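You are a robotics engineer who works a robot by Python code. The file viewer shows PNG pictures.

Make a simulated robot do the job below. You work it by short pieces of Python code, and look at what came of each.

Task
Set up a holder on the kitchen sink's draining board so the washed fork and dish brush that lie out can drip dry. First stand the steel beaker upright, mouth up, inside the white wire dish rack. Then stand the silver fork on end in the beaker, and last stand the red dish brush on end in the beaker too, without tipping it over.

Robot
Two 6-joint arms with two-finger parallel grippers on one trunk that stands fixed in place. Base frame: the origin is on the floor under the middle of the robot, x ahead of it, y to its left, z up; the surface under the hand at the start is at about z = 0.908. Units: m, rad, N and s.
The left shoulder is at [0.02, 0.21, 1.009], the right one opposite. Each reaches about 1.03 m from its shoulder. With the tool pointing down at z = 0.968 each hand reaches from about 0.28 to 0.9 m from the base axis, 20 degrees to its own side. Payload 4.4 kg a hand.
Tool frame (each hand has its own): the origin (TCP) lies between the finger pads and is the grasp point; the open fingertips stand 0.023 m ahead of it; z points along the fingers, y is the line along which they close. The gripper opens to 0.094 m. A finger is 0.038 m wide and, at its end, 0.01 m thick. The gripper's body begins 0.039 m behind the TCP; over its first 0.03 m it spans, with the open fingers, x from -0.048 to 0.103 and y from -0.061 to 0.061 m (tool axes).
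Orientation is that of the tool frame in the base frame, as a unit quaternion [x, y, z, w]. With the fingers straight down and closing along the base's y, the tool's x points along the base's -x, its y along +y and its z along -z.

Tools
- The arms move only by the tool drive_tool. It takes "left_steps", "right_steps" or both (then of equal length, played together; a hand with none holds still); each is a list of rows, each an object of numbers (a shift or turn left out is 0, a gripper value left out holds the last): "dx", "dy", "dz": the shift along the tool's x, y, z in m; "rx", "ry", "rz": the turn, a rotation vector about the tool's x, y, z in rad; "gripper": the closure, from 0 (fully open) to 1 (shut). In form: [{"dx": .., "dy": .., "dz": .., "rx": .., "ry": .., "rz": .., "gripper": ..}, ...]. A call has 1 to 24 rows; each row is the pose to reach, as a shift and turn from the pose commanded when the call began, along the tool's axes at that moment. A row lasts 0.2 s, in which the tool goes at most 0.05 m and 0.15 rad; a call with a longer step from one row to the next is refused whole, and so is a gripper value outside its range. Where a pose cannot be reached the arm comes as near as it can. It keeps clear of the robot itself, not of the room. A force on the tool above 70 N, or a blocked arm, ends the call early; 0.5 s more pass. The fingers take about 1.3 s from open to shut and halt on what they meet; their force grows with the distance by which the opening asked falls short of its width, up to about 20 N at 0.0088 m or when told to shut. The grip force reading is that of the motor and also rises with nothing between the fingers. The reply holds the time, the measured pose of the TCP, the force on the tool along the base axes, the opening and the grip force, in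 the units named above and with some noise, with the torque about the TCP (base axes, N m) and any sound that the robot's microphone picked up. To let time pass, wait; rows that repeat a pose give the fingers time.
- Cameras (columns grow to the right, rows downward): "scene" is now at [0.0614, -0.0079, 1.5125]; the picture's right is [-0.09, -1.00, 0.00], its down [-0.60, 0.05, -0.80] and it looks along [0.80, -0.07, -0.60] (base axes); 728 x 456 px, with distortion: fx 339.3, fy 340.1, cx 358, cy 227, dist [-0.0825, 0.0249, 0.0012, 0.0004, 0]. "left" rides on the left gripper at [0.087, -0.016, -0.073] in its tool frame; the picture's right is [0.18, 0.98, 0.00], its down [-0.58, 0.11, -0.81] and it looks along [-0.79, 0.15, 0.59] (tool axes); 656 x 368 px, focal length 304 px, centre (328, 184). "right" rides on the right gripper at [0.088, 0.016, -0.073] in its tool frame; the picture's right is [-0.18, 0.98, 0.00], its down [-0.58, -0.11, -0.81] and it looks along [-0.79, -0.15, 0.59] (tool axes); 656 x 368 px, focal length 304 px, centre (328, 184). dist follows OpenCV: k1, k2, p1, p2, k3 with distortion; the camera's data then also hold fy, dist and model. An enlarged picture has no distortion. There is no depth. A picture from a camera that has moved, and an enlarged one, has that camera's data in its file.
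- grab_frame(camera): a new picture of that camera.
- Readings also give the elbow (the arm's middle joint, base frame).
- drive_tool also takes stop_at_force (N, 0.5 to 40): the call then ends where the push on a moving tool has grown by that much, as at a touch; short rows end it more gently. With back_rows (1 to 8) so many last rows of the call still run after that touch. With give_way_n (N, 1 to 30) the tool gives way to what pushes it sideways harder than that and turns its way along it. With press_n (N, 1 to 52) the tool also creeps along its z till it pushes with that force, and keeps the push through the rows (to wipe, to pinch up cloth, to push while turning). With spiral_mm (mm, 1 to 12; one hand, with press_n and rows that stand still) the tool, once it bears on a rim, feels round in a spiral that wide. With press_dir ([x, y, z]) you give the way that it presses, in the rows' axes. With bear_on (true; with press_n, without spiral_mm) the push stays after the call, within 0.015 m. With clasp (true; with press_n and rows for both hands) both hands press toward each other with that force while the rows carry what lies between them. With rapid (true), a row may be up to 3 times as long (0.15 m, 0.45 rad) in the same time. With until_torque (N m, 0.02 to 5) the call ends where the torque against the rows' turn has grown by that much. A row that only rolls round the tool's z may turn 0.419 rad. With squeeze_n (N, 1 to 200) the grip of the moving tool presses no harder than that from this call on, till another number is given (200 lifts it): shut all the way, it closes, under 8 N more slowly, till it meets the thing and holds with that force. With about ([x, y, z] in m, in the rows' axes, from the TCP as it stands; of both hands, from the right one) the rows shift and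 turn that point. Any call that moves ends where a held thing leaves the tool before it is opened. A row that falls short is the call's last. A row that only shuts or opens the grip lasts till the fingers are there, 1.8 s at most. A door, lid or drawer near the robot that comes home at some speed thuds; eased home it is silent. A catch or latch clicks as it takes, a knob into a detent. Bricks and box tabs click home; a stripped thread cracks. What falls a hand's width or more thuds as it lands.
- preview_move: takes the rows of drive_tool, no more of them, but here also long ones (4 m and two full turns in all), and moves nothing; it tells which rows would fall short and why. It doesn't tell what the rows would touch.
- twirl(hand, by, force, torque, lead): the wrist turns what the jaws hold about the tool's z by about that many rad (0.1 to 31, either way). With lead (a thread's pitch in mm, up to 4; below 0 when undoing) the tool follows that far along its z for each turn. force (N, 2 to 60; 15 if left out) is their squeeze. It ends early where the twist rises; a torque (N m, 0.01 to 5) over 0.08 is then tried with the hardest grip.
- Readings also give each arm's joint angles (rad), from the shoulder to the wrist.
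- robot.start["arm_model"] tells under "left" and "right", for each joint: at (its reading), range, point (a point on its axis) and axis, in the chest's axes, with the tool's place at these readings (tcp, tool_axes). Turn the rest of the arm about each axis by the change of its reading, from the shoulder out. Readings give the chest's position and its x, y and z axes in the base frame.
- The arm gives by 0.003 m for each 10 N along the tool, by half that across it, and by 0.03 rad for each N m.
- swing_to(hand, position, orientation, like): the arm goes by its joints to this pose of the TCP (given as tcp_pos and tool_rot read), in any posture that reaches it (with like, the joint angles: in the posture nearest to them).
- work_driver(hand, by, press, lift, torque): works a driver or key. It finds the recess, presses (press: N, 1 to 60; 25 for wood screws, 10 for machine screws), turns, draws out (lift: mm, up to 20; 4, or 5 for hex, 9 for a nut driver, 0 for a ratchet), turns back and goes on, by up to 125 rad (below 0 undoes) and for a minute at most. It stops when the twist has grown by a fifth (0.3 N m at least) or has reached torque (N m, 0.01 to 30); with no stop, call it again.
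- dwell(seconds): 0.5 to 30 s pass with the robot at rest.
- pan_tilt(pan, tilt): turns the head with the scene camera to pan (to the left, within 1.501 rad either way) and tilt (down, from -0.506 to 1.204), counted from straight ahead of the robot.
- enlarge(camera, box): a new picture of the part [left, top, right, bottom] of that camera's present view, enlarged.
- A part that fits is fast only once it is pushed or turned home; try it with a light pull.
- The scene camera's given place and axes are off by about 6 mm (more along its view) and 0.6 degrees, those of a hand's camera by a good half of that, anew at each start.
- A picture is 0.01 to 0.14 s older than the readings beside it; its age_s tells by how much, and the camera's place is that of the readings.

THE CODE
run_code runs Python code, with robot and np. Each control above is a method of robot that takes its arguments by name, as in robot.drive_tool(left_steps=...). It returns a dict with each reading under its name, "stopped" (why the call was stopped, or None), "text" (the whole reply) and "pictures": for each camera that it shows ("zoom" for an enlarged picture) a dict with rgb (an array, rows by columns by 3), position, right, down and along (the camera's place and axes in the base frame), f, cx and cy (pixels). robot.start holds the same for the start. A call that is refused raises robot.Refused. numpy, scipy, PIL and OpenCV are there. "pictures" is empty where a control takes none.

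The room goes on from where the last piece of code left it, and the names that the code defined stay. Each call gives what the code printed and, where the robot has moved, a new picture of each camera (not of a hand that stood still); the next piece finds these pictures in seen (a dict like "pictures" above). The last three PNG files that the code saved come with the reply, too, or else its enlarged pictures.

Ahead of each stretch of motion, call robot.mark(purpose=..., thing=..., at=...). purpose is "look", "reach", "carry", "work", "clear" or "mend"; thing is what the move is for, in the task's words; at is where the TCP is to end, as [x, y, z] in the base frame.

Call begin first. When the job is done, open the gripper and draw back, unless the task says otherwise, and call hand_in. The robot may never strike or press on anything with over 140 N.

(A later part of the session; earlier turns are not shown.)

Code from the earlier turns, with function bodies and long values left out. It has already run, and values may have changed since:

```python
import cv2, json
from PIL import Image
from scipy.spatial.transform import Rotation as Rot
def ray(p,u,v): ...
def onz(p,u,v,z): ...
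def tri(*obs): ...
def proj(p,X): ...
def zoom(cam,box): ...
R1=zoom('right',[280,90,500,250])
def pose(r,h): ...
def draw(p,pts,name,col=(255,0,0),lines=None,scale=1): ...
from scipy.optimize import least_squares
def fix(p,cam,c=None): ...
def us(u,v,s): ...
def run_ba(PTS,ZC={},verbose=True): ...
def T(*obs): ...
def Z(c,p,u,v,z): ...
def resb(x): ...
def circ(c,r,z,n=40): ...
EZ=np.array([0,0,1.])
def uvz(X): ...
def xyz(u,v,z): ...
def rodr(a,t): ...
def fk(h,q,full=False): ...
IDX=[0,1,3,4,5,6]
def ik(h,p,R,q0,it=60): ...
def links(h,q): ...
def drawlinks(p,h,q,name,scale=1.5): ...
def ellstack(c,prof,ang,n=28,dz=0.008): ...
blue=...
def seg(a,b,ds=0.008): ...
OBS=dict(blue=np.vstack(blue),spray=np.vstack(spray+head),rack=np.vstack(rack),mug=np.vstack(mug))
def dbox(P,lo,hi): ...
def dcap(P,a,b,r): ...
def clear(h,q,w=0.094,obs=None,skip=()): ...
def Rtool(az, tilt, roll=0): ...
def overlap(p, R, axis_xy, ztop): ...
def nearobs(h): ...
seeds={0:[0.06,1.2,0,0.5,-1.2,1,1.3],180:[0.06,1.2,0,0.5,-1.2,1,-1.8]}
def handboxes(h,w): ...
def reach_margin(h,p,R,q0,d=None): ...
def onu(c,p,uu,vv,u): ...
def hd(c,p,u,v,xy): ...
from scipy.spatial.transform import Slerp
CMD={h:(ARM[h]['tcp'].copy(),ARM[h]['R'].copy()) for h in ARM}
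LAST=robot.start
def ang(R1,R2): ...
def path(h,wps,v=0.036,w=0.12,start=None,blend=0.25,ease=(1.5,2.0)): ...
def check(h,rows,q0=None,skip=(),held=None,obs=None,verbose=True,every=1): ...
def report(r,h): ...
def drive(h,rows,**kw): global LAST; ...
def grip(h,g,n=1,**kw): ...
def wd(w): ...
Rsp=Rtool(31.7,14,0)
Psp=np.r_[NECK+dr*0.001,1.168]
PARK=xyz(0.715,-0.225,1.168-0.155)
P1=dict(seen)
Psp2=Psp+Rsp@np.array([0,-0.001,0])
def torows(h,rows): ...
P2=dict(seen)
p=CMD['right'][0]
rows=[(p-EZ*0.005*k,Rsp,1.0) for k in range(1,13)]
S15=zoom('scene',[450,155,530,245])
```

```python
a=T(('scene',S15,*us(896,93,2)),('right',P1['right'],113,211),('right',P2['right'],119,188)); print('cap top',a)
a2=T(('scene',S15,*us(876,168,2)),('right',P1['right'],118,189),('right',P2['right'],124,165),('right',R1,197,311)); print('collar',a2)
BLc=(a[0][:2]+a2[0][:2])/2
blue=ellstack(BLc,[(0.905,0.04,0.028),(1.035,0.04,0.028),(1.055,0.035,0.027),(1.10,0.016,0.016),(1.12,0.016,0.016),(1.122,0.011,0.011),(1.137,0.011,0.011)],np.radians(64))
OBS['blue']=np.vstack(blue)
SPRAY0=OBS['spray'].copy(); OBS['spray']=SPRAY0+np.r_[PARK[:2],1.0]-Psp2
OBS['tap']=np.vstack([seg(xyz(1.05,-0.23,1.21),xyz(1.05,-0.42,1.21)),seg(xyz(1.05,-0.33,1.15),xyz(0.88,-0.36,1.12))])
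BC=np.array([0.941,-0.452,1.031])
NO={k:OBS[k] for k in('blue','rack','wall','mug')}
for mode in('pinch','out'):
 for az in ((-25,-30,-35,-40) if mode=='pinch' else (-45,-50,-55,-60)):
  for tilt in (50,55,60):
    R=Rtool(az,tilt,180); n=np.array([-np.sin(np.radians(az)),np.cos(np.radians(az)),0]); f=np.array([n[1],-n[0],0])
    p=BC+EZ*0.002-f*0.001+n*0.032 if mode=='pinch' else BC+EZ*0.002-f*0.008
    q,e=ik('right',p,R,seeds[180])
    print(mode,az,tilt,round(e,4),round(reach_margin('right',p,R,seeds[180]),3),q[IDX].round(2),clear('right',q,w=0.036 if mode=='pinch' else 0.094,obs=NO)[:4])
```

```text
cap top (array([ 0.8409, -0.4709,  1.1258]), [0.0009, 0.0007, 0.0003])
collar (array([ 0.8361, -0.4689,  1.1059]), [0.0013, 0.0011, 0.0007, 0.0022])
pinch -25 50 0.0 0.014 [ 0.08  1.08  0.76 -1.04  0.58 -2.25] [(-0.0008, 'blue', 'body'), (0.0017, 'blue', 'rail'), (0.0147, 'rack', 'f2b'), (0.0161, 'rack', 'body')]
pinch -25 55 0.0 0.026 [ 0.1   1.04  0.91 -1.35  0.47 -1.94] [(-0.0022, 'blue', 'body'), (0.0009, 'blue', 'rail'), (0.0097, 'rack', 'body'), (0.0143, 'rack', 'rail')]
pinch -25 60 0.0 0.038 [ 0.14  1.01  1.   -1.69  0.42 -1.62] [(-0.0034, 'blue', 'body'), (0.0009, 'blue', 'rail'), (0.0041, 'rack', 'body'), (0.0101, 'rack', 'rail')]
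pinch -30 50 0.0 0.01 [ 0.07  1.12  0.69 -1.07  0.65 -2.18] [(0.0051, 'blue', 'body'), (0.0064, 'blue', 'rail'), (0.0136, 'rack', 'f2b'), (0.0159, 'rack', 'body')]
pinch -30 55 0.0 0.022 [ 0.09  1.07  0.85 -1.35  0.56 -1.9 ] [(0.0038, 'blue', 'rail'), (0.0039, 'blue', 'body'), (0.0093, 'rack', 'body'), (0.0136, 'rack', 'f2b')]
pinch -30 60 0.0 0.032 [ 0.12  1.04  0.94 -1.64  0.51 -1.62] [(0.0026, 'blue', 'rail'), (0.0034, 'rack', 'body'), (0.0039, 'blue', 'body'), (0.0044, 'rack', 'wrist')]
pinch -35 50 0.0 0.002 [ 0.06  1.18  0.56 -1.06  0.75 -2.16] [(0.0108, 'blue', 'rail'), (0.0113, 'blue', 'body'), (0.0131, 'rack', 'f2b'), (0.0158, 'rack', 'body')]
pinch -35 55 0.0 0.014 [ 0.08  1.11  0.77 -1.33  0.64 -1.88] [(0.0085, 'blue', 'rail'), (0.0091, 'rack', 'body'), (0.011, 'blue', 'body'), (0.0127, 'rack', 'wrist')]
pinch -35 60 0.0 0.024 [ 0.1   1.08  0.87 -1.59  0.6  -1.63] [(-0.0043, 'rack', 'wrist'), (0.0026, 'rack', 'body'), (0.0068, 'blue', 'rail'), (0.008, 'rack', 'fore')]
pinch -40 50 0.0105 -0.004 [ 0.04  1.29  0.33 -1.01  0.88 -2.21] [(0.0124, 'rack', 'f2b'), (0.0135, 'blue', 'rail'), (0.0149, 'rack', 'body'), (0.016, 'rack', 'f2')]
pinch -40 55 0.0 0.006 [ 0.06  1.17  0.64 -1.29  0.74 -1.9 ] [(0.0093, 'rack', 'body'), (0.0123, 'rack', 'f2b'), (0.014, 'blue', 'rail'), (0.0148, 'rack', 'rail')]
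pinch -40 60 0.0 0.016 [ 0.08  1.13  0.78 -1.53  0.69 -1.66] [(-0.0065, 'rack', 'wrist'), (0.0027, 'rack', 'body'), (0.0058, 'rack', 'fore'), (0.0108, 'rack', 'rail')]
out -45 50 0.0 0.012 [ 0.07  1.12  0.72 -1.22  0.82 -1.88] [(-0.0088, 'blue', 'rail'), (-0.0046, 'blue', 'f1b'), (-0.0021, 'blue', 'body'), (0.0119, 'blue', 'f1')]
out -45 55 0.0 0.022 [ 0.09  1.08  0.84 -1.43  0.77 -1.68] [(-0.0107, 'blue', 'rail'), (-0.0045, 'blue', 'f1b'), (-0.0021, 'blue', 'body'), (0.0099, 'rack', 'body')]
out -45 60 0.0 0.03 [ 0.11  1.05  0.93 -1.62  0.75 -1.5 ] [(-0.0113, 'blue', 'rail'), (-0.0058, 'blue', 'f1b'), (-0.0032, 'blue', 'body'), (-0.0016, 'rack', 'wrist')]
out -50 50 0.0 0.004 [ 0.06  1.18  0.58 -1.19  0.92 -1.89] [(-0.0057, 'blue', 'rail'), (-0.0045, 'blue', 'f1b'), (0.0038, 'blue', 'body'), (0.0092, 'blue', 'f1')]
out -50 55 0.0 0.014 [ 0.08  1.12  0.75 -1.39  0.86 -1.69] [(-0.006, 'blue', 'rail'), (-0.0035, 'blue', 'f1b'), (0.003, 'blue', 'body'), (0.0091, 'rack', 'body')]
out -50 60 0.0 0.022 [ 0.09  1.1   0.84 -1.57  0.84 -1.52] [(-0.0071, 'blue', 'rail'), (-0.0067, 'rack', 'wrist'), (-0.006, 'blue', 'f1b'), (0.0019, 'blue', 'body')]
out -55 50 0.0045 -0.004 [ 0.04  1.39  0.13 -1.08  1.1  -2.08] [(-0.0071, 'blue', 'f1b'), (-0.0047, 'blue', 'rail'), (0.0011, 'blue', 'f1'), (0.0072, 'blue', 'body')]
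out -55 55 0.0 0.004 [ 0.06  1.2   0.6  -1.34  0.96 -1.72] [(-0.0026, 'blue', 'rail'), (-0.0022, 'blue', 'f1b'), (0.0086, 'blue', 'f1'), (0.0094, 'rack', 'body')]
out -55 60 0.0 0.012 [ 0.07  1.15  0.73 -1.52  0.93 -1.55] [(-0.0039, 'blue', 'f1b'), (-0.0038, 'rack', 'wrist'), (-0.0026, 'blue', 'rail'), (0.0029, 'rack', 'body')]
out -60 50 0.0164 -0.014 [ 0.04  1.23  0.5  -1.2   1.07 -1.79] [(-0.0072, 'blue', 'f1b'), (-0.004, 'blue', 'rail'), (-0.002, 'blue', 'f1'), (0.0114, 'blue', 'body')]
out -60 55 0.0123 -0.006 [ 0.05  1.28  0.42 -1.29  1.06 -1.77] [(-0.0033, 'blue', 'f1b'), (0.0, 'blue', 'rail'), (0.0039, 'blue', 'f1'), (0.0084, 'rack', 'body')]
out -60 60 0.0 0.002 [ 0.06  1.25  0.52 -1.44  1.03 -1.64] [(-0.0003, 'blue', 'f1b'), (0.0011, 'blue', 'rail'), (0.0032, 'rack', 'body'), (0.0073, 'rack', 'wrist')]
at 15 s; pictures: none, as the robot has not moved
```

```python
def handboxes(h,w):
    s=1 if h=='right' else -1; e=max(0.051,w/2+0.016)
    return dict(f1=([-0.019,w/2,-0.012],[0.019,w/2+0.011,0.023]),f2=([-0.019,-w/2-0.011,-0.012],[0.019,-w/2,0.023]),
      f1b=([-0.019,w/2,-0.045],[0.019,w/2+0.015,0.005]),f2b=([-0.019,-w/2-0.015,-0.045],[0.019,-w/2,0.005]),
      rail=([-0.027,-e,-0.069],[0.027,e,-0.039]),body=([-0.048,-0.052,-0.11],[0.03,0.052,-0.06]),
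      cam=([0.07,s*0.016-0.016,-0.095],[0.105,s*0.016+0.016,-0.055]),brk=([0.02,s*0.016-0.012,-0.125],[0.09,s*0.016+0.012,-0.075]))
AZb,TLb=-33,53
Rb=Rtool(AZb,TLb,180); nb=np.array([-np.sin(np.radians(AZb)),np.cos(np.radians(AZb)),0]); fb=np.array([nb[1],-nb[0],0])
Pb=BC+EZ*0.002+nb*0.032
# chord of the finger in the rim plane
s_=np.linspace(-0.06,0.06,241); Pt=((Pb-EZ*0.002)+np.outer(s_,fb)-Pb)@Rb; ok=(np.abs(Pt[:,0])<0.019)&(Pt[:,2]<0.023); print('chord',s_[ok].min(),s_[ok].max())
Pb=Pb-fb*(s_[ok].min()+s_[ok].max())/2
Ppre=Pb+EZ*0.05-fb*0.022
def slerp(R1,R2,t): return Slerp([0,1],Rot.from_matrix([R1,R2]))(t).as_matrix()
print('turn',np.degrees(ang(Rsp,Rb)))
p0=CMD['right'][0]
rowsC1=[(p0,Rsp,wd(0.05))]
wps=[(p0+EZ*0.06,Rsp,wd(0.05)),(np.array([0.58,-0.42,1.12]),slerp(Rsp,Rb,0.35),wd(0.04)),(np.array([0.70,-0.34,1.13]),slerp(Rsp,Rb,0.75)),(np.array([0.84,-0.345,1.115]),Rb),(Ppre,Rb)]
rowsC2=path('right',wps,start=(p0,Rsp,wd(0.05)),v=0.04,w=0.135,blend=0.3)
print(len(rowsC2))
q=check('right',rowsC2)
rowsD=path('right',[(Pb,Rb)],start=(Ppre,Rb,wd(0.04)),v=0.012)
check('right',rowsD,q0=q)
pv=robot.preview_move(right_steps=torows('right',rowsC2[::2]+[rowsC2[-1],rowsD[-1],(Pb+fb*0.008,Rb,wd(0.04))])); print(pv['text'])
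```

```text
chord -0.028499999999999998 0.02700000000000001
turn 126.99923626711346
23
0 [ 0.542 -0.517  1.012] g0.47  [ 0.35  0.35  1.77 -0.19  0.75 -0.82] dq0.02 [(0.0052, 'spray', 'f2'), (0.0052, 'spray', 'f2b')]
1 [ 0.544 -0.514  1.042] g0.47  [ 0.32  0.32  1.75 -0.21  0.81 -0.81] dq0.06 [(0.0059, 'spray', 'f2'), (0.0108, 'spray', 'f1')]
2 [ 0.548 -0.504  1.064] g0.48  [ 0.28  0.29  1.75 -0.27  0.85 -0.81] dq0.06 [(0.0268, 'spray', 'f2'), (0.0274, 'spray', 'f1')]
3 [ 0.554 -0.488  1.077] g0.50  [ 0.23  0.28  1.77 -0.36  0.85 -0.8 ] dq0.09 [(0.0408, 'spray', 'f1'), (0.042, 'spray', 'f2')]
4 [ 0.56  -0.471  1.087] g0.52  [ 0.17  0.27  1.8  -0.46  0.85 -0.8 ] dq0.10 [(0.0534, 'spray', 'f1'), (0.0557, 'spray', 'f2')]
5 [ 0.567 -0.454  1.098] g0.54  [ 0.12  0.27  1.82 -0.56  0.86 -0.81] dq0.10 [(0.0666, 'spray', 'f1'), (0.0671, 'spray', 'f2')]
6 [ 0.573 -0.438  1.109] g0.56  [ 0.08  0.26  1.85 -0.65  0.87 -0.82] dq0.09 [(0.0793, 'cup', 'wrist'), (0.0802, 'spray', 'f1')]
7 [ 0.583 -0.422  1.117] g0.57  [ 0.03  0.27  1.86 -0.74  0.87 -0.83] dq0.09 [(0.0792, 'cup', 'wrist'), (0.0848, 'cup', 'hand')]
8 [ 0.598 -0.409  1.121] g0.57  [ 0.    0.29  1.86 -0.83  0.88 -0.85] dq0.09 [(0.0792, 'cup', 'wrist'), (0.0851, 'cup', 'hand')]
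9 [ 0.615 -0.396  1.123] g0.57  [-0.02  0.32  1.86 -0.92  0.87 -0.88] dq0.09 [(0.0787, 'cup', 'wrist'), (0.0851, 'cup', 'hand')]
10 [ 0.633 -0.384  1.124] g0.57  [-0.05  0.34  1.85 -1.01  0.87 -0.92] dq0.09 [(0.0791, 'cup', 'wrist'), (0.0855, 'cup', 'hand')]
11 [ 0.652 -0.372  1.126] g0.57  [-0.06  0.37  1.84 -1.1   0.87 -0.96] dq0.09 [(0.0801, 'cup', 'wrist'), (0.0868, 'cup', 'hand')]
12 [ 0.67  -0.36   1.127] g0.57  [-0.08  0.4   1.83 -1.19  0.86 -1.  ] dq0.09 [(0.0817, 'cup', 'wrist'), (0.0885, 'cup', 'hand')]
13 [ 0.689 -0.349  1.129] g0.57  [-0.09  0.43  1.81 -1.27  0.85 -1.05] dq0.09 [(0.0827, 'cup', 'wrist'), (0.0896, 'cup', 'brk')]
14 [ 0.714 -0.343  1.128] g0.57  [-0.08  0.47  1.77 -1.36  0.83 -1.11] dq0.08 [(0.0814, 'cup', 'wrist'), (0.0883, 'cup', 'hand')]
15 [ 0.745 -0.342  1.125] g0.57  [-0.07  0.53  1.71 -1.43  0.8  -1.19] dq0.08 [(0.0797, 'cup', 'wrist'), (0.0864, 'cup', 'hand')]
16 [ 0.779 -0.343  1.122] g0.57  [-0.05  0.59  1.63 -1.5   0.77 -1.28] dq0.09 [(0.0799, 'rack', 'f2'), (0.0814, 'cup', 'wrist')]
17 [ 0.812 -0.345  1.118] g0.57  [-0.04  0.65  1.54 -1.56  0.72 -1.38] dq0.10 [(0.069, 'blue', 'f1'), (0.0719, 'rack', 'f2')]
18 [ 0.845 -0.354  1.111] g0.57  [-0.01  0.71  1.43 -1.56  0.68 -1.49] dq0.11 [(0.0586, 'blue', 'f1'), (0.0627, 'blue', 'f1b')]
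19 [ 0.878 -0.371  1.103] g0.57  [ 0.01  0.79  1.29 -1.51  0.66 -1.61] dq0.14 [(0.0443, 'blue', 'f1'), (0.0491, 'blue', 'f1b')]
20 [ 0.909 -0.392  1.093] g0.57  [ 0.03  0.89  1.1  -1.4   0.65 -1.76] dq0.18 [(0.0387, 'blue', 'rail'), (0.04, 'blue', 'f1b')]
21 [ 0.933 -0.408  1.085] g0.57  [ 0.04  0.97  0.92 -1.28  0.66 -1.91] dq0.18 [(0.0288, 'blue', 'rail'), (0.0348, 'blue', 'body')]
22 [ 0.941 -0.414  1.083] g0.57  [ 0.04  1.01  0.84 -1.24  0.67 -1.97] dq0.08 [(0.028, 'blue', 'rail'), (0.0294, 'blue', 'body')]
worst {'spray': (0.0052, 'f2', 0), 'cup': (0.0787, 'wrist', 9), 'tap': (0.1595, 'body', 0), 'mug': (0.1321, 'wrist', 18), 'blue': (0.028, 'rail', 22), 'rack': (0.0383, 'f2', 22), 'wall': (0.0595, 'f2', 22)}
0 [ 0.942 -0.414  1.08 ] g0.57  [ 0.04  1.02  0.84 -1.24  0.67 -1.97] dq0.01 [(0.0272, 'blue', 'rail'), (0.0275, 'blue', 'body')]
1 [ 0.945 -0.416  1.071] g0.57  [ 0.05  1.03  0.82 -1.24  0.66 -1.98] dq0.02 [(0.0229, 'blue', 'body'), (0.025, 'blue', 'rail')]
2 [ 0.949 -0.419  1.061] g0.57  [ 0.06  1.05  0.8  -1.23  0.66 -1.98] dq0.02 [(0.0187, 'blue', 'body'), (0.0214, 'rack', 'f2')]
3 [ 0.952 -0.421  1.052] g0.57  [ 0.06  1.08  0.78 -1.23  0.65 -1.99] dq0.02 [(0.015, 'blue', 'body'), (0.0173, 'rack', 'f2')]
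4 [ 0.956 -0.423  1.042] g0.57  [ 0.07  1.1   0.75 -1.22  0.65 -2.  ] dq0.03 [(0.0126, 'blue', 'body'), (0.0128, 'rack', 'f2b')]
5 [ 0.958 -0.425  1.035] g0.57  [ 0.07  1.12  0.73 -1.22  0.65 -2.01] dq0.02 [(0.0114, 'blue', 'body'), (0.0117, 'rack', 'f2b')]
6 [ 0.959 -0.426  1.033] g0.57  [ 0.07  1.12  0.72 -1.21  0.65 -2.01] dq0.01 [(0.0112, 'blue', 'body'), (0.0116, 'rack', 'f2b')]
worst {'blue': (0.0112, 'body', 6), 'rack': (0.0116, 'f2b', 6), 'wall': (0.0379, 'f2', 6), 'cup': (0.131, 'wrist', 0), 'mug': (0.115, 'elb', 6), 'spray': (0.1713, 'elb', 6), 'tap': (0.2668, 'hand', 0)}
every row is in reach
at 15 s; pictures: scene
```

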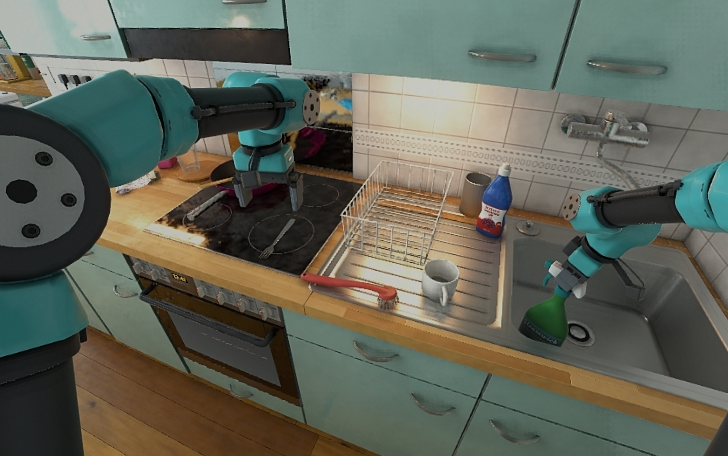

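```python
S16=zoom('scene',[345,175,450,270])
p0=CMD['right'][0]; Ppark=p0.copy()
robot.mark(purpose='clear',thing='glass cleaner bottle',at=(p0+EZ*0.055).tolist())
r=drive('right',[(p0,Rsp,wd(0.052))]+path('right',[(p0+EZ*0.055,Rsp)],start=(p0,Rsp,wd(0.052)),v=0.03,ease=(1,0.5)))
wps=[(np.array([0.575,-0.43,1.115]),slerp(Rsp,Rb,0.33),wd(0.04)),(np.array([0.70,-0.345,1.13]),slerp(Rsp,Rb,0.72)),(np.array([0.84,-0.35,1.115]),Rb),(Ppre,Rb)]
rows=path('right',wps,v=0.04,w=0.135,blend=0.3,ease=(1,3))
print(len(rows)); check('right',rows,verbose=False)
robot.mark(purpose='reach',thing='steel beaker',at=Pb.tolist())
r=drive('right',rows)
```

```text
right t 17.3 stopped None pos [ 0.5428 -0.5167  1.0542] err [0.0004 0.0007 0.001 ] rot err [ 0.0001 -0.0015 -0.0023] F [0.0, 0.6, 0.3] T [0.01, -0.02, 0.01] w 0.0519 gf 0.2 q [ 0.321  0.305  1.726 -0.185  0.85  -0.806]
   | right joints allow a turn about the tool's z of: [3.84, -2.094]
22
worst {'spray': (0.0205, 'f2', 0), 'cup': (0.0757, 'wrist', 13), 'tap': (0.1647, 'body', 0), 'mug': (0.1326, 'wrist', 17), 'blue': (0.028, 'rail', 21), 'rack': (0.0383, 'f2', 21), 'wall': (0.0595, 'f2', 21)}
right t 22.0 stopped None pos [ 0.9403 -0.4144  1.0817] err [-0.0003 -0.0008 -0.0013] rot err [ 0.0024  0.0008 -0.001 ] F [0.1, -0.1, -0.2] T [-0.01, -0.03, 0.02] w 0.04 gf 0.0 q [ 0.044  1.014  0.838 -1.227  0.67  -1.981]
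   | right joints allow a turn about the tool's z of: [4.887, -1.047]
at 22 s; pictures: scene, right, 045_zoom.png
```

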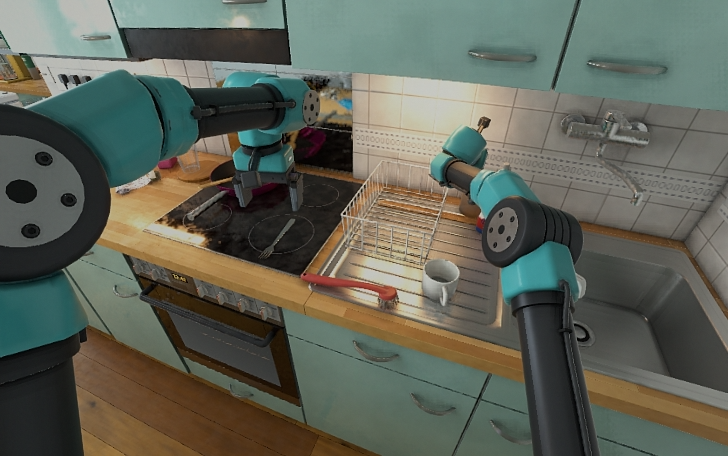

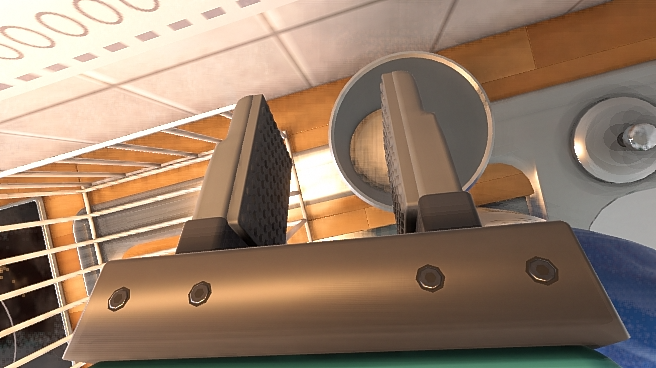

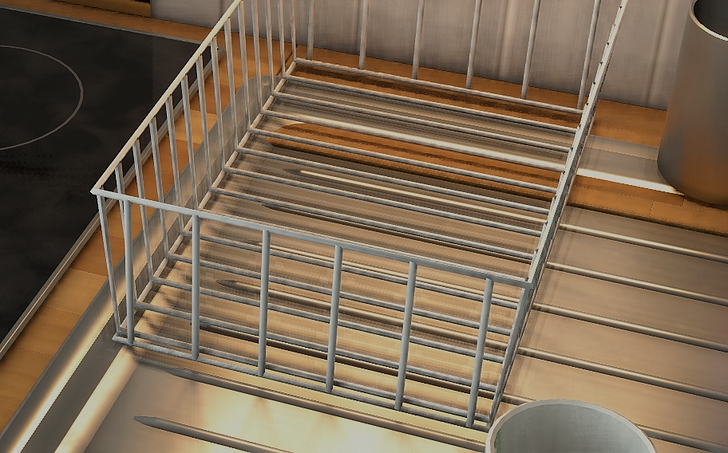

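```python
P3=dict(seen)
R7=zoom('right',[300,35,520,225])
draw(fix(R7,'right'),None,'a.png',lines=[circ(BC,0.0405,1.031),circ(BC,0.037,0.915)],scale=2)
R8=zoom('right',[0,100,330,368])
draw(fix(R8,'right'),None,'b.png',lines=[seg(xyz(1.081,0.089,1.019),xyz(1.081,0.329,1.019)),seg(xyz(1.081,0.089,1.019),xyz(0.9,0.089,1.019))],scale=2)
draw(fix(S16,'scene'),None,'c.png',scale=2)
```

```text
at 22 s; pictures: a.png, b.png, c.png
```

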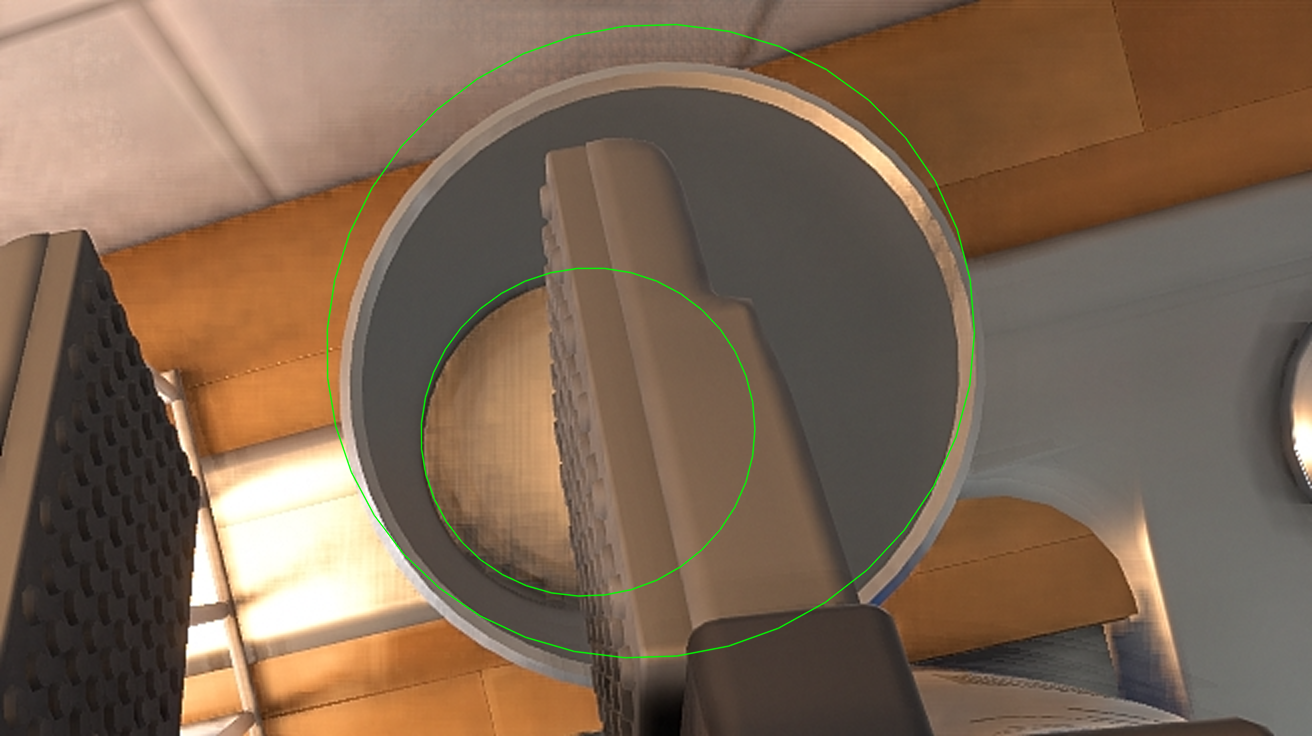

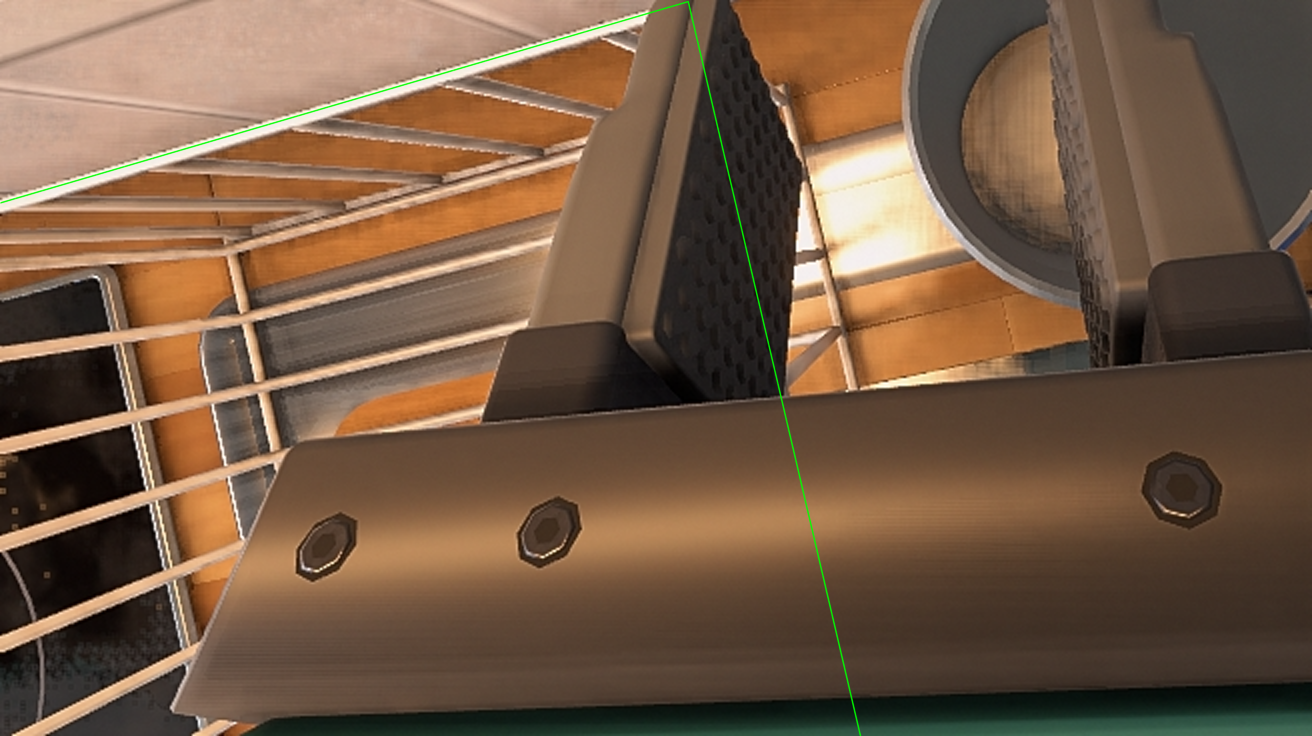

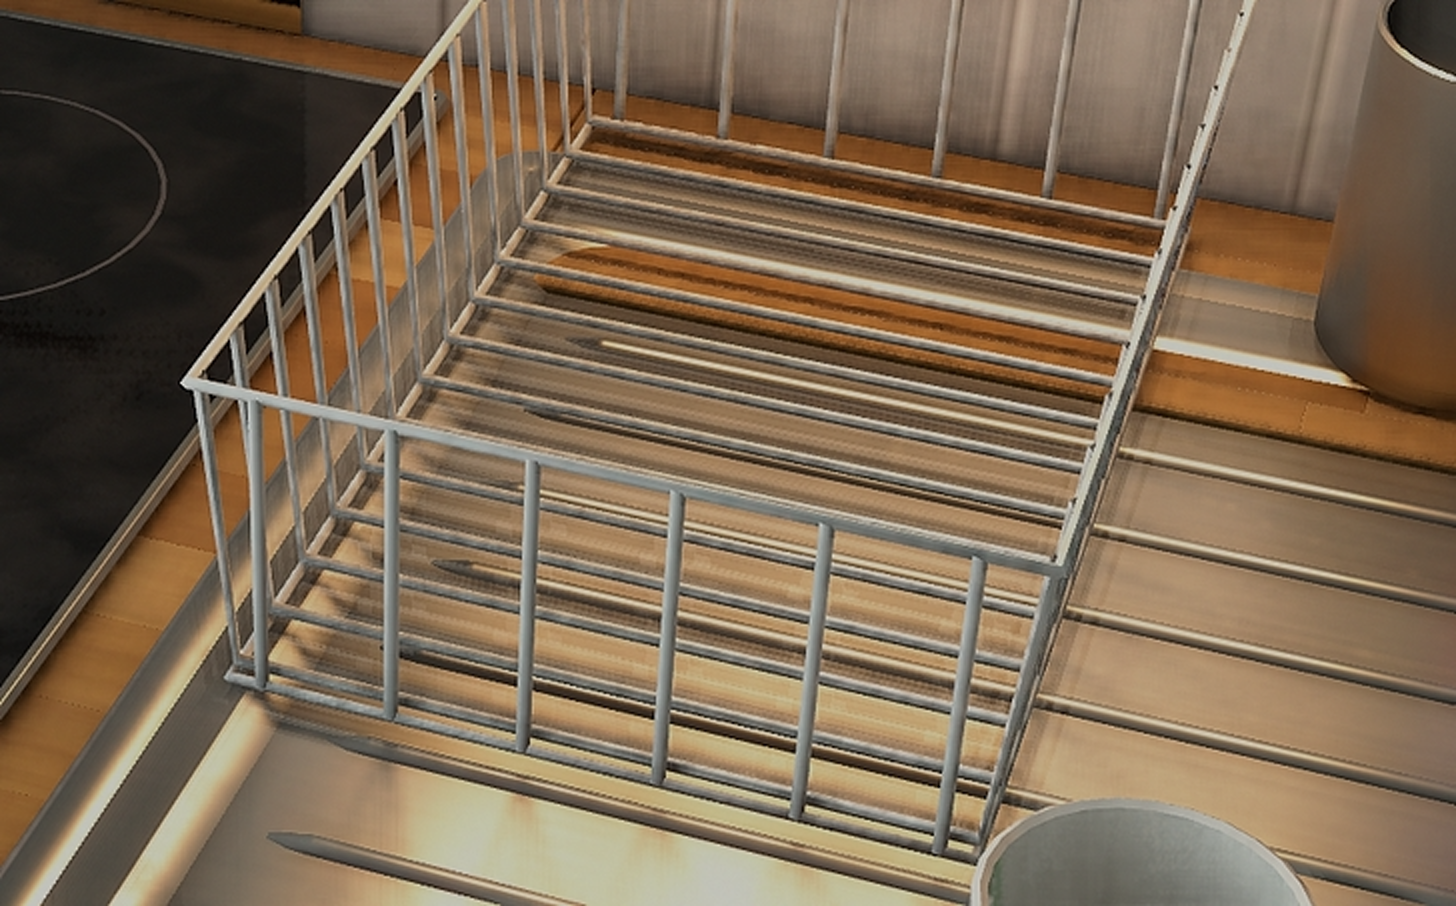

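```python
rimR=[us(u,v,2) for u,v in [(340,400),(375,255),(470,128),(660,62),(850,118),(950,225),(985,380),(950,520),(880,605),(560,680),(440,612),(370,510)]]
rimS=[us(u,v,2) for u,v in [(470,228),(520,188),(600,181),(690,203),(746,258),(720,296),(640,310),(540,292),(485,258)]]
def resb(x):
    r=[]
    for c,p,L,wt in(('scene',S15,rimS,0.5),('right',R7,rimR,1)):
        for u,v in L:
            X=Z(c,p,u,v,x[2]); r.append(wt*(np.hypot(*(X[:2]-x[:2]))-x[3]))
    return r
s=least_squares(resb,[0.94,-0.452,1.03,0.04]); print('beaker',s.x,np.round(s.fun,4))
sw=[(243,668),(272,610),(307,563),(336,513),(365,467),(395,421),(422,380),(448,338),(474,299),(499,260),(523,222),(546,187),(569,153),(592,122)]
for a,b in zip(sw[::-1],[(236,245),(246,318),(260,388),(275,457)]):
    X,e=T(('scene',S16,*us(*a,2)),('right',R8,*us(*b,2))); print(uvz(X),e)
for z in (0.917,):
    print(np.array([uvz(Z('scene',S16,*us(*a,2),z)) for a in sw]))
    print(np.array([uvz(Z('scene',S16,*us(*a,2),z)) for a in [(975,838),(988,780),(1005,722),(1020,668),(1033,613),(1063,517),(1080,468),(1097,424),(1110,383),(1126,340),(1139,299),(1150,261),(1163,225)]]))
```

```text
beaker [ 0.9361 -0.4499  1.0331  0.0399] [ 0.0003  0.0002  0.0013  0.0012  0.      0.0003  0.0008  0.0009  0.0003
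 -0.     -0.0008  0.0002 -0.0001 -0.0004 -0.0002 -0.0004  0.     -0.0003
 -0.     -0.0001 -0.0005]
[1.0777 0.3186 0.9165] [0.0015, 0.0015]
[1.05   0.3189 0.9184] [0.0012, 0.0012]
[1.0235 0.3191 0.9188] [0.001, 0.001]
[0.9973 0.3191 0.9189] [0.0009, 0.0009]
[[0.7339 0.3173 0.917 ]
 [0.7625 0.3198 0.917 ]
 [0.7879 0.3186 0.917 ]
 [0.8151 0.3197 0.917 ]
 [0.8414 0.3201 0.917 ]
 [0.8689 0.3201 0.917 ]
 [0.8944 0.3201 0.917 ]
 [0.9213 0.3206 0.917 ]
 [0.9475 0.3205 0.917 ]
 [0.9745 0.3207 0.917 ]
 [1.0017 0.321  0.917 ]
 [1.0278 0.321  0.917 ]
 [1.0541 0.3208 0.917 ]
 [1.0791 0.3199 0.917 ]]
[[0.7374 0.1011 0.917 ]
 [0.7625 0.1029 0.917 ]
 [0.7892 0.1036 0.917 ]
 [0.8151 0.1046 0.917 ]
 [0.8423 0.1063 0.917 ]
 [0.8938 0.1073 0.917 ]
 [0.9218 0.1073 0.917 ]
 [0.9483 0.1068 0.917 ]
 [0.9735 0.1072 0.917 ]
 [1.0013 0.1069 0.917 ]
 [1.0285 0.1073 0.917 ]
 [1.0546 0.108  0.917 ]
 [1.0805 0.1079 0.917 ]]
at 22 s; pictures: none, as the robot has not moved
```

```python
BC=np.array([0.9361,-0.4499,1.033])
Pb=BC+EZ*0.001+nb*0.0315+fb*0.0007
rows=path('right',[(Pb+EZ*0.022-fb*0.006,Rb),(Pb,Rb)],v=0.012,ease=(1,1.5),blend=0.2)
check('right',rows,verbose=False)
robot.mark(purpose='reach',thing='steel beaker',at=Pb.tolist())
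r=drive('right',rows,stop_at_force=4)
```

```text
worst {'blue': (0.0097, 'body', 5), 'rack': (0.0123, 'f2b', 5), 'wall': (0.0435, 'f2', 5), 'cup': (0.133, 'wrist', 0), 'mug': (0.1194, 'fore', 5), 'spray': (0.1741, 'elb', 5), 'tap': (0.2667, 'hand', 0)}
right t 24.6 stopped None pos [ 0.9534 -0.4248  1.0333] err [-0.0004 -0.0009 -0.0007] rot err [ 0.0044 -0.0017 -0.0016] F [-0.1, 0.7, 0.3] T [-0.01, 0.02, -0.01] w 0.04 gf 0.2 q [ 0.077  1.087  0.794 -1.265  0.628 -1.946]
   | right joints allow a turn about the tool's z of: [4.887, -1.047]
at 25 s; pictures: scene, right
```

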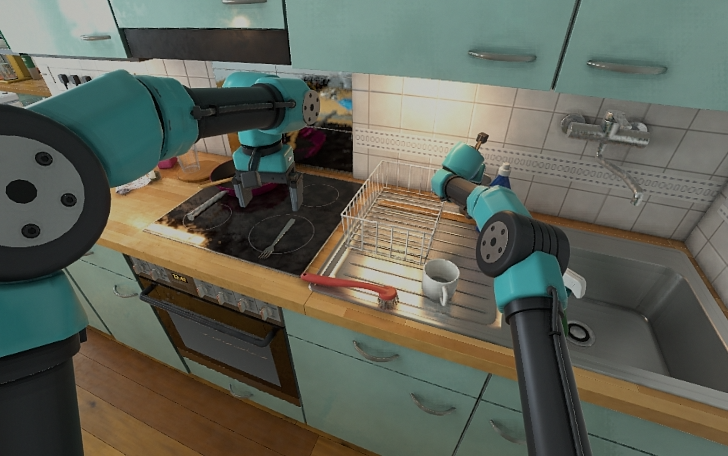

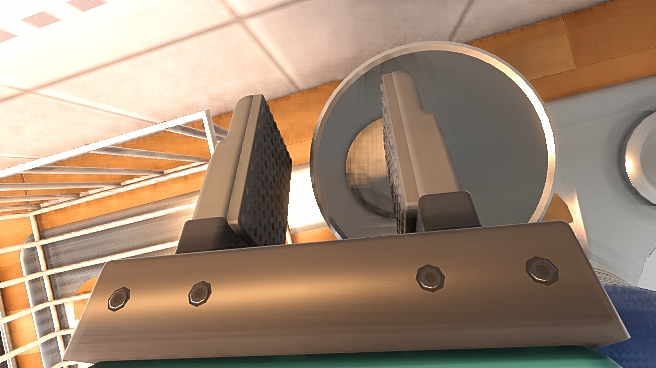

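```python
P4=dict(seen)
pts=[(310,160),(320,108),(350,70),(390,48),(440,41),(490,53),(530,85),(552,130),(555,170),(545,212),(318,205),(338,238)]
s=least_squares(lambda x:[np.hypot(*(Z('right',P4['right'],u,v,x[2])[:2]-x[:2]))-0.040 for u,v in pts],[0.936,-0.45,1.033]); print(s.x,np.abs(s.fun).max())
p,R=pose(LAST,'right'); d=s.x-p; print('fwd',d@fb,'left',d@nb,'up',d[2])
if abs(d@fb)<0.005 and abs(d@nb+0.032)<0.004:
    r=grip('right',1.0,2)
```

```text
[ 0.9355 -0.4486  1.0319] 0.0005926928041780702
fwd -0.002007352256657189 left -0.0297381836715089 up -0.001364646795338098
right t 25.6 stopped None pos [ 0.953  -0.4247  1.0348] err [-0.0008 -0.0008  0.0008] rot err [ 0.0044 -0.0017 -0.0016] F [0.9, 0.0, 2.1] T [0.03, -0.02, -0.02] w 0.0174 gf 20.7 q [ 0.077  1.087  0.794 -1.265  0.628 -1.944]
   | right joints allow a turn about the tool's z of: [4.887, -1.047]
at 26 s; pictures: scene, right
```

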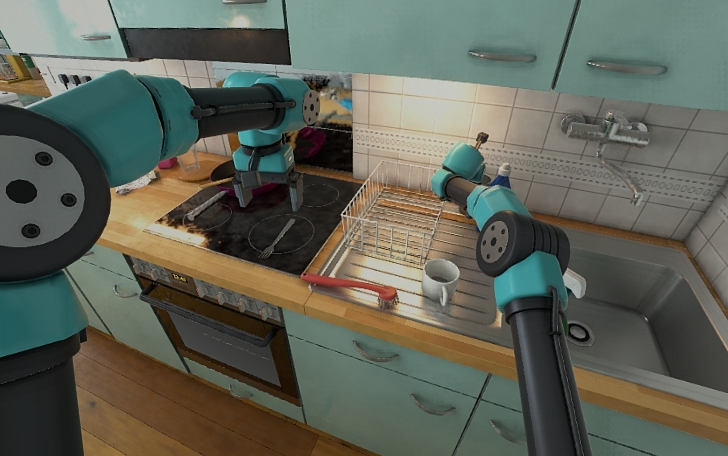

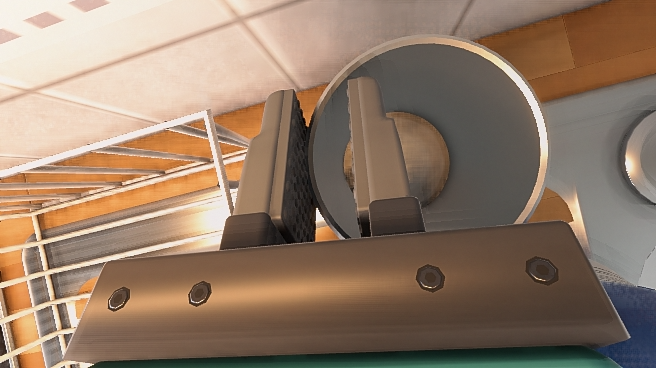

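```python
def cyl(c,r,z0,z1): return np.vstack([circ(c,r,z,24) for z in np.linspace(z0,z1,13)])
heldB=(cyl(BC,0.04,0.911,1.033)-Pb)@Rb
Pup=Pb+EZ*0.14-fb*0.028+nb*0.008
rows=path('right',[(Pb+EZ*0.03-fb*0.002,Rb),(Pup,Rb)],v=0.024,ease=(3,1.5),blend=0.2)
check('right',rows,held=heldB)
PLACE=xyz(0.8125,0.195,0)
robot.mark(purpose='carry',thing='steel beaker into the dish rack',at=(PLACE+nb*0.0315+EZ*1.043).tolist())
r=drive('right',rows)
```

```text
0 [ 0.954 -0.424  1.038] g1.00  [ 0.07  1.09  0.79 -1.25  0.64 -1.96] dq0.02 [(0.01, 'blue', 'body'), (0.0155, 'blue', 'rail')]
1 [ 0.953 -0.423  1.048] g1.00  [ 0.07  1.08  0.77 -1.23  0.65 -1.99] dq0.03 [(0.0124, 'blue', 'body'), (0.0183, 'blue', 'rail')]
2 [ 0.951 -0.422  1.066] g1.00  [ 0.05  1.07  0.75 -1.19  0.67 -2.03] dq0.04 [(0.0178, 'blue', 'body'), (0.0245, 'blue', 'rail')]
3 [ 0.949 -0.418  1.087] g1.00  [ 0.04  1.06  0.73 -1.16  0.7  -2.07] dq0.04 [(0.0231, 'blue', 'held'), (0.028, 'blue', 'body')]
4 [ 0.945 -0.415  1.107] g1.00  [ 0.02  1.04  0.71 -1.13  0.72 -2.11] dq0.04 [(0.0203, 'blue', 'held'), (0.0355, 'rack', 'held')]
5 [ 0.942 -0.411  1.128] g1.00  [ 0.01  1.03  0.68 -1.09  0.76 -2.15] dq0.04 [(0.0184, 'blue', 'held'), (0.0335, 'rack', 'held')]
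6 [ 0.939 -0.407  1.148] g1.00  [-0.01  1.03  0.65 -1.06  0.79 -2.19] dq0.04 [(0.0163, 'blue', 'held'), (0.0317, 'rack', 'held')]
7 [ 0.936 -0.403  1.167] g1.00  [-0.02  1.03  0.6  -1.03  0.83 -2.24] dq0.05 [(0.0155, 'blue', 'held'), (0.0387, 'rack', 'held')]
8 [ 0.935 -0.402  1.174] g1.00  [-0.03  1.03  0.57 -1.01  0.84 -2.26] dq0.02 [(0.0163, 'blue', 'held'), (0.0381, 'cup', 'wrist')]
worst {'blue': (0.01, 'body', 0), 'rack': (0.0165, 'body', 0), 'wall': (0.0415, 'held', 0), 'mug': (0.1218, 'fore', 0), 'cup': (0.0381, 'wrist', 8), 'spray': (0.176, 'elb', 0), 'tap': (0.2167, 'held', 8)}
right t 28.0 stopped None pos [ 0.9347 -0.4029  1.1739] err [-0.     -0.001  -0.0001] rot err [-0.0006 -0.003  -0.0019] F [0.5, 0.0, -1.1] T [0.04, -0.04, 0.02] w 0.0173 gf 20.4 q [-0.026  1.026  0.581 -1.018  0.84  -2.257]
   | right joints allow a turn about the tool's z of: [5.236, -0.698]
at 28 s; pictures: scene, right
```

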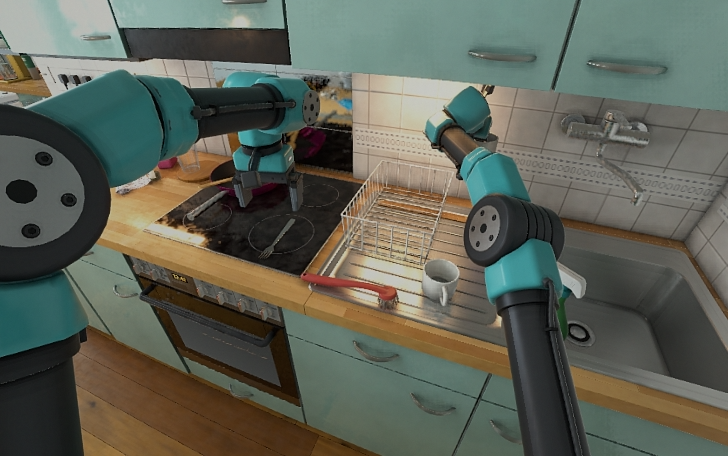

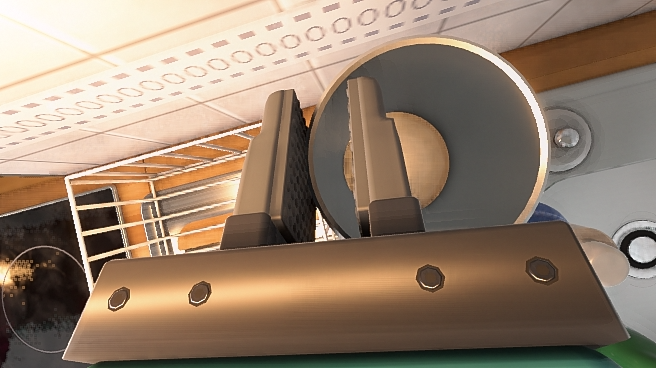

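```python
P5=dict(seen); r5=LAST
R9=zoom('right',[295,25,565,245])
draw(fix(R9,'right'),None,'a.png',scale=2)
im=cv2.resize(P4['right']['rgb'][25:245,295:565],None,fx=4,fy=4,interpolation=cv2.INTER_CUBIC); Image.fromarray(im).save('b.png')
```

```text
at 28 s; pictures: a.png, b.png
```

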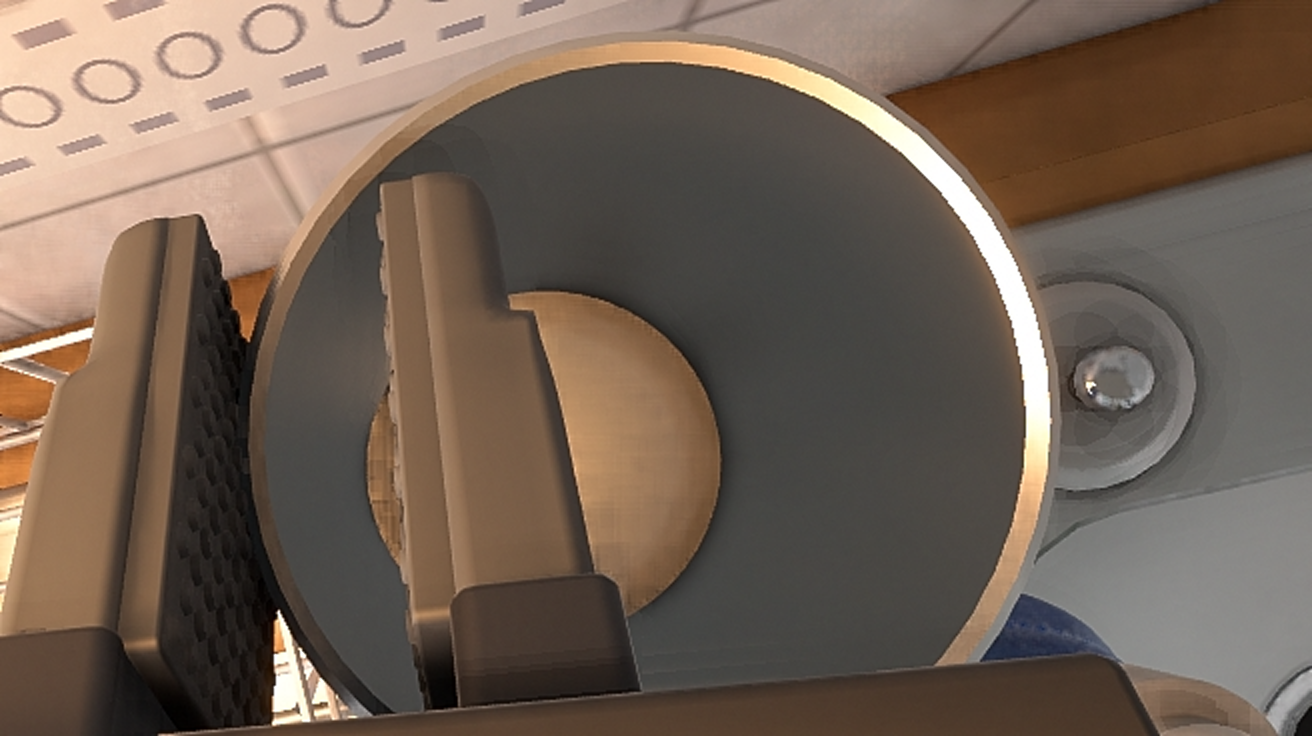

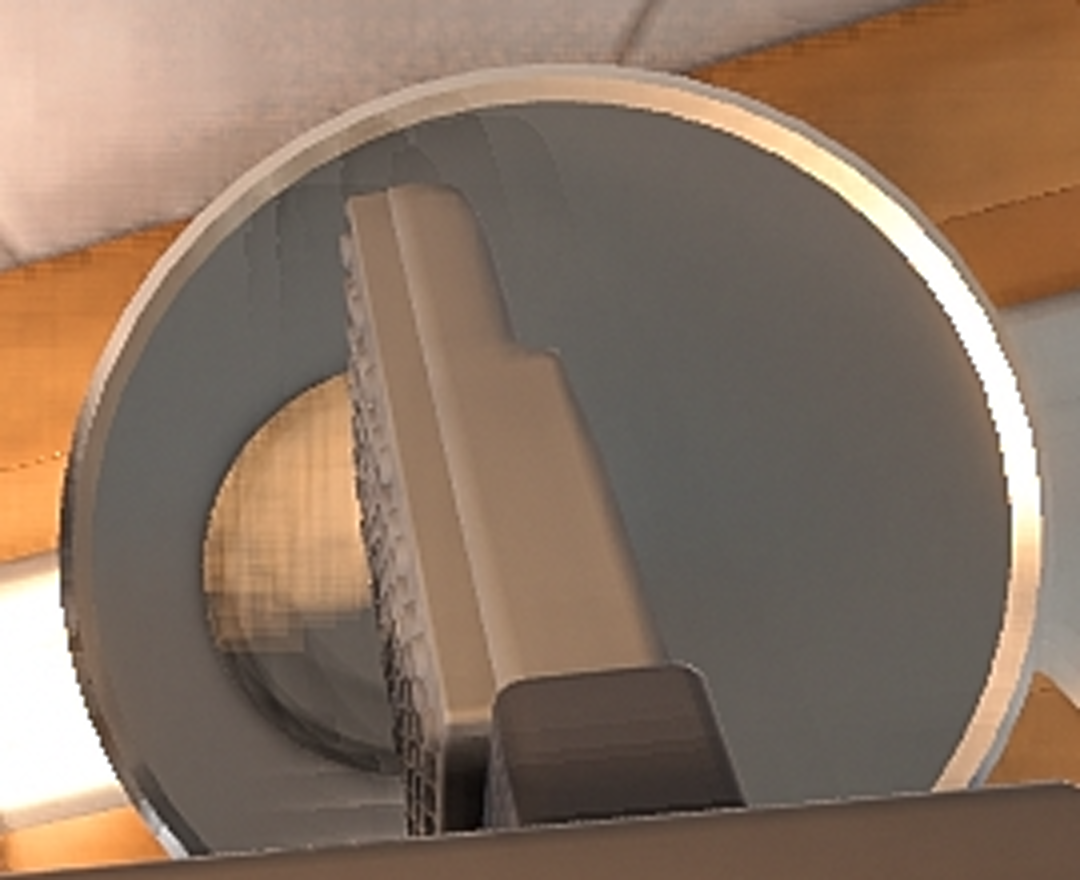

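```python
def fitbeaker(p,cam,rim,bot,x0,rb=0.0365,H=0.117):
    q=fix(p,cam)
    def res(x):
        n=np.array([x[3],x[4],1.]);n/=np.linalg.norm(n); out=[]
        for pts,c,r in((rim,x[:3],0.040),(bot,x[:3]-n*H,rb)):
            for u,v in pts:
                o,d=ray(q,u,v); X=o+d*((c-o)@n)/(d@n); out.append(np.linalg.norm(X-c)-r)
        return out
    s=least_squares(res,np.r_[x0,0,0],x_scale=[1,1,1,10,10]); n=np.array([s.x[3],s.x[4],1.]); n/=np.linalg.norm(n)
    return s.x[:3],n,np.abs(s.fun).max()
cv=lambda L:[(295+(u+.5)/4-.5,25+(v+.5)/4-.5) for u,v in L]
rim4=cv([(60,560),(90,400),(180,235),(350,112),(560,64),(780,115),(930,228),(1025,400),(1043,530),(1020,700),(980,785),(95,725),(170,855)])
bot4=cv([(345,374),(270,415),(222,480),(203,560),(215,640),(270,725),(370,775)])
rim5=[us(u,v,2) for u,v in [(248,440),(275,275),(350,160),(480,68),(650,31),(820,62),(950,155),(1030,280),(1057,410),(1035,560),(980,660),(270,590),(335,700)]]
bot5=[us(u,v,2) for u,v in [(512,293),(560,290),(630,312),(690,368),(720,450),(705,535),(660,592),(628,615),(366,465),(378,405),(380,535)]]
for rb in (0.036,0.0365,0.037):
    c4,n4,e4=fitbeaker(P4['right'],'right',rim4,bot4,BC,rb); c5,n5,e5=fitbeaker(R9,'right',rim5,bot5,BC+Pup-Pb,rb)
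    print(rb,c4,n4,e4,'|',c5,n5,e5, 'lean',np.degrees(np.arccos(n5[2])), (n5-n4)@fb,(n5-n4)@nb)
```

```text
0.036 [ 0.9345 -0.4486  1.0322] [-0.0307 -0.007   0.9995] 0.0011552477040308179 | [ 0.9197 -0.4274  1.1734] [-0.0189  0.0166  0.9997] 0.0015302754315677167 lean 1.4438995864828077 -0.002946513183641865 0.02623081396236839
0.0365 [ 0.9346 -0.4485  1.0321] [-0.0271 -0.0027  0.9996] 0.0007956080309849956 | [ 0.9198 -0.4276  1.1729] [-0.018   0.0141  0.9997] 0.0012481883277596917 lean 1.3133012690011046 -0.0015860389881986719 0.019047656741995173
0.037 [ 0.9347 -0.4485  1.0319] [-0.0234  0.0016  0.9997] 0.00044541294293691525 | [ 0.9199 -0.4278  1.1725] [-0.0172  0.0116  0.9998] 0.0010743658543431664 lean 1.1868079611191458 -0.00018889801468527454 0.011816329495552468
at 28 s; pictures: none, as the robot has not moved
```

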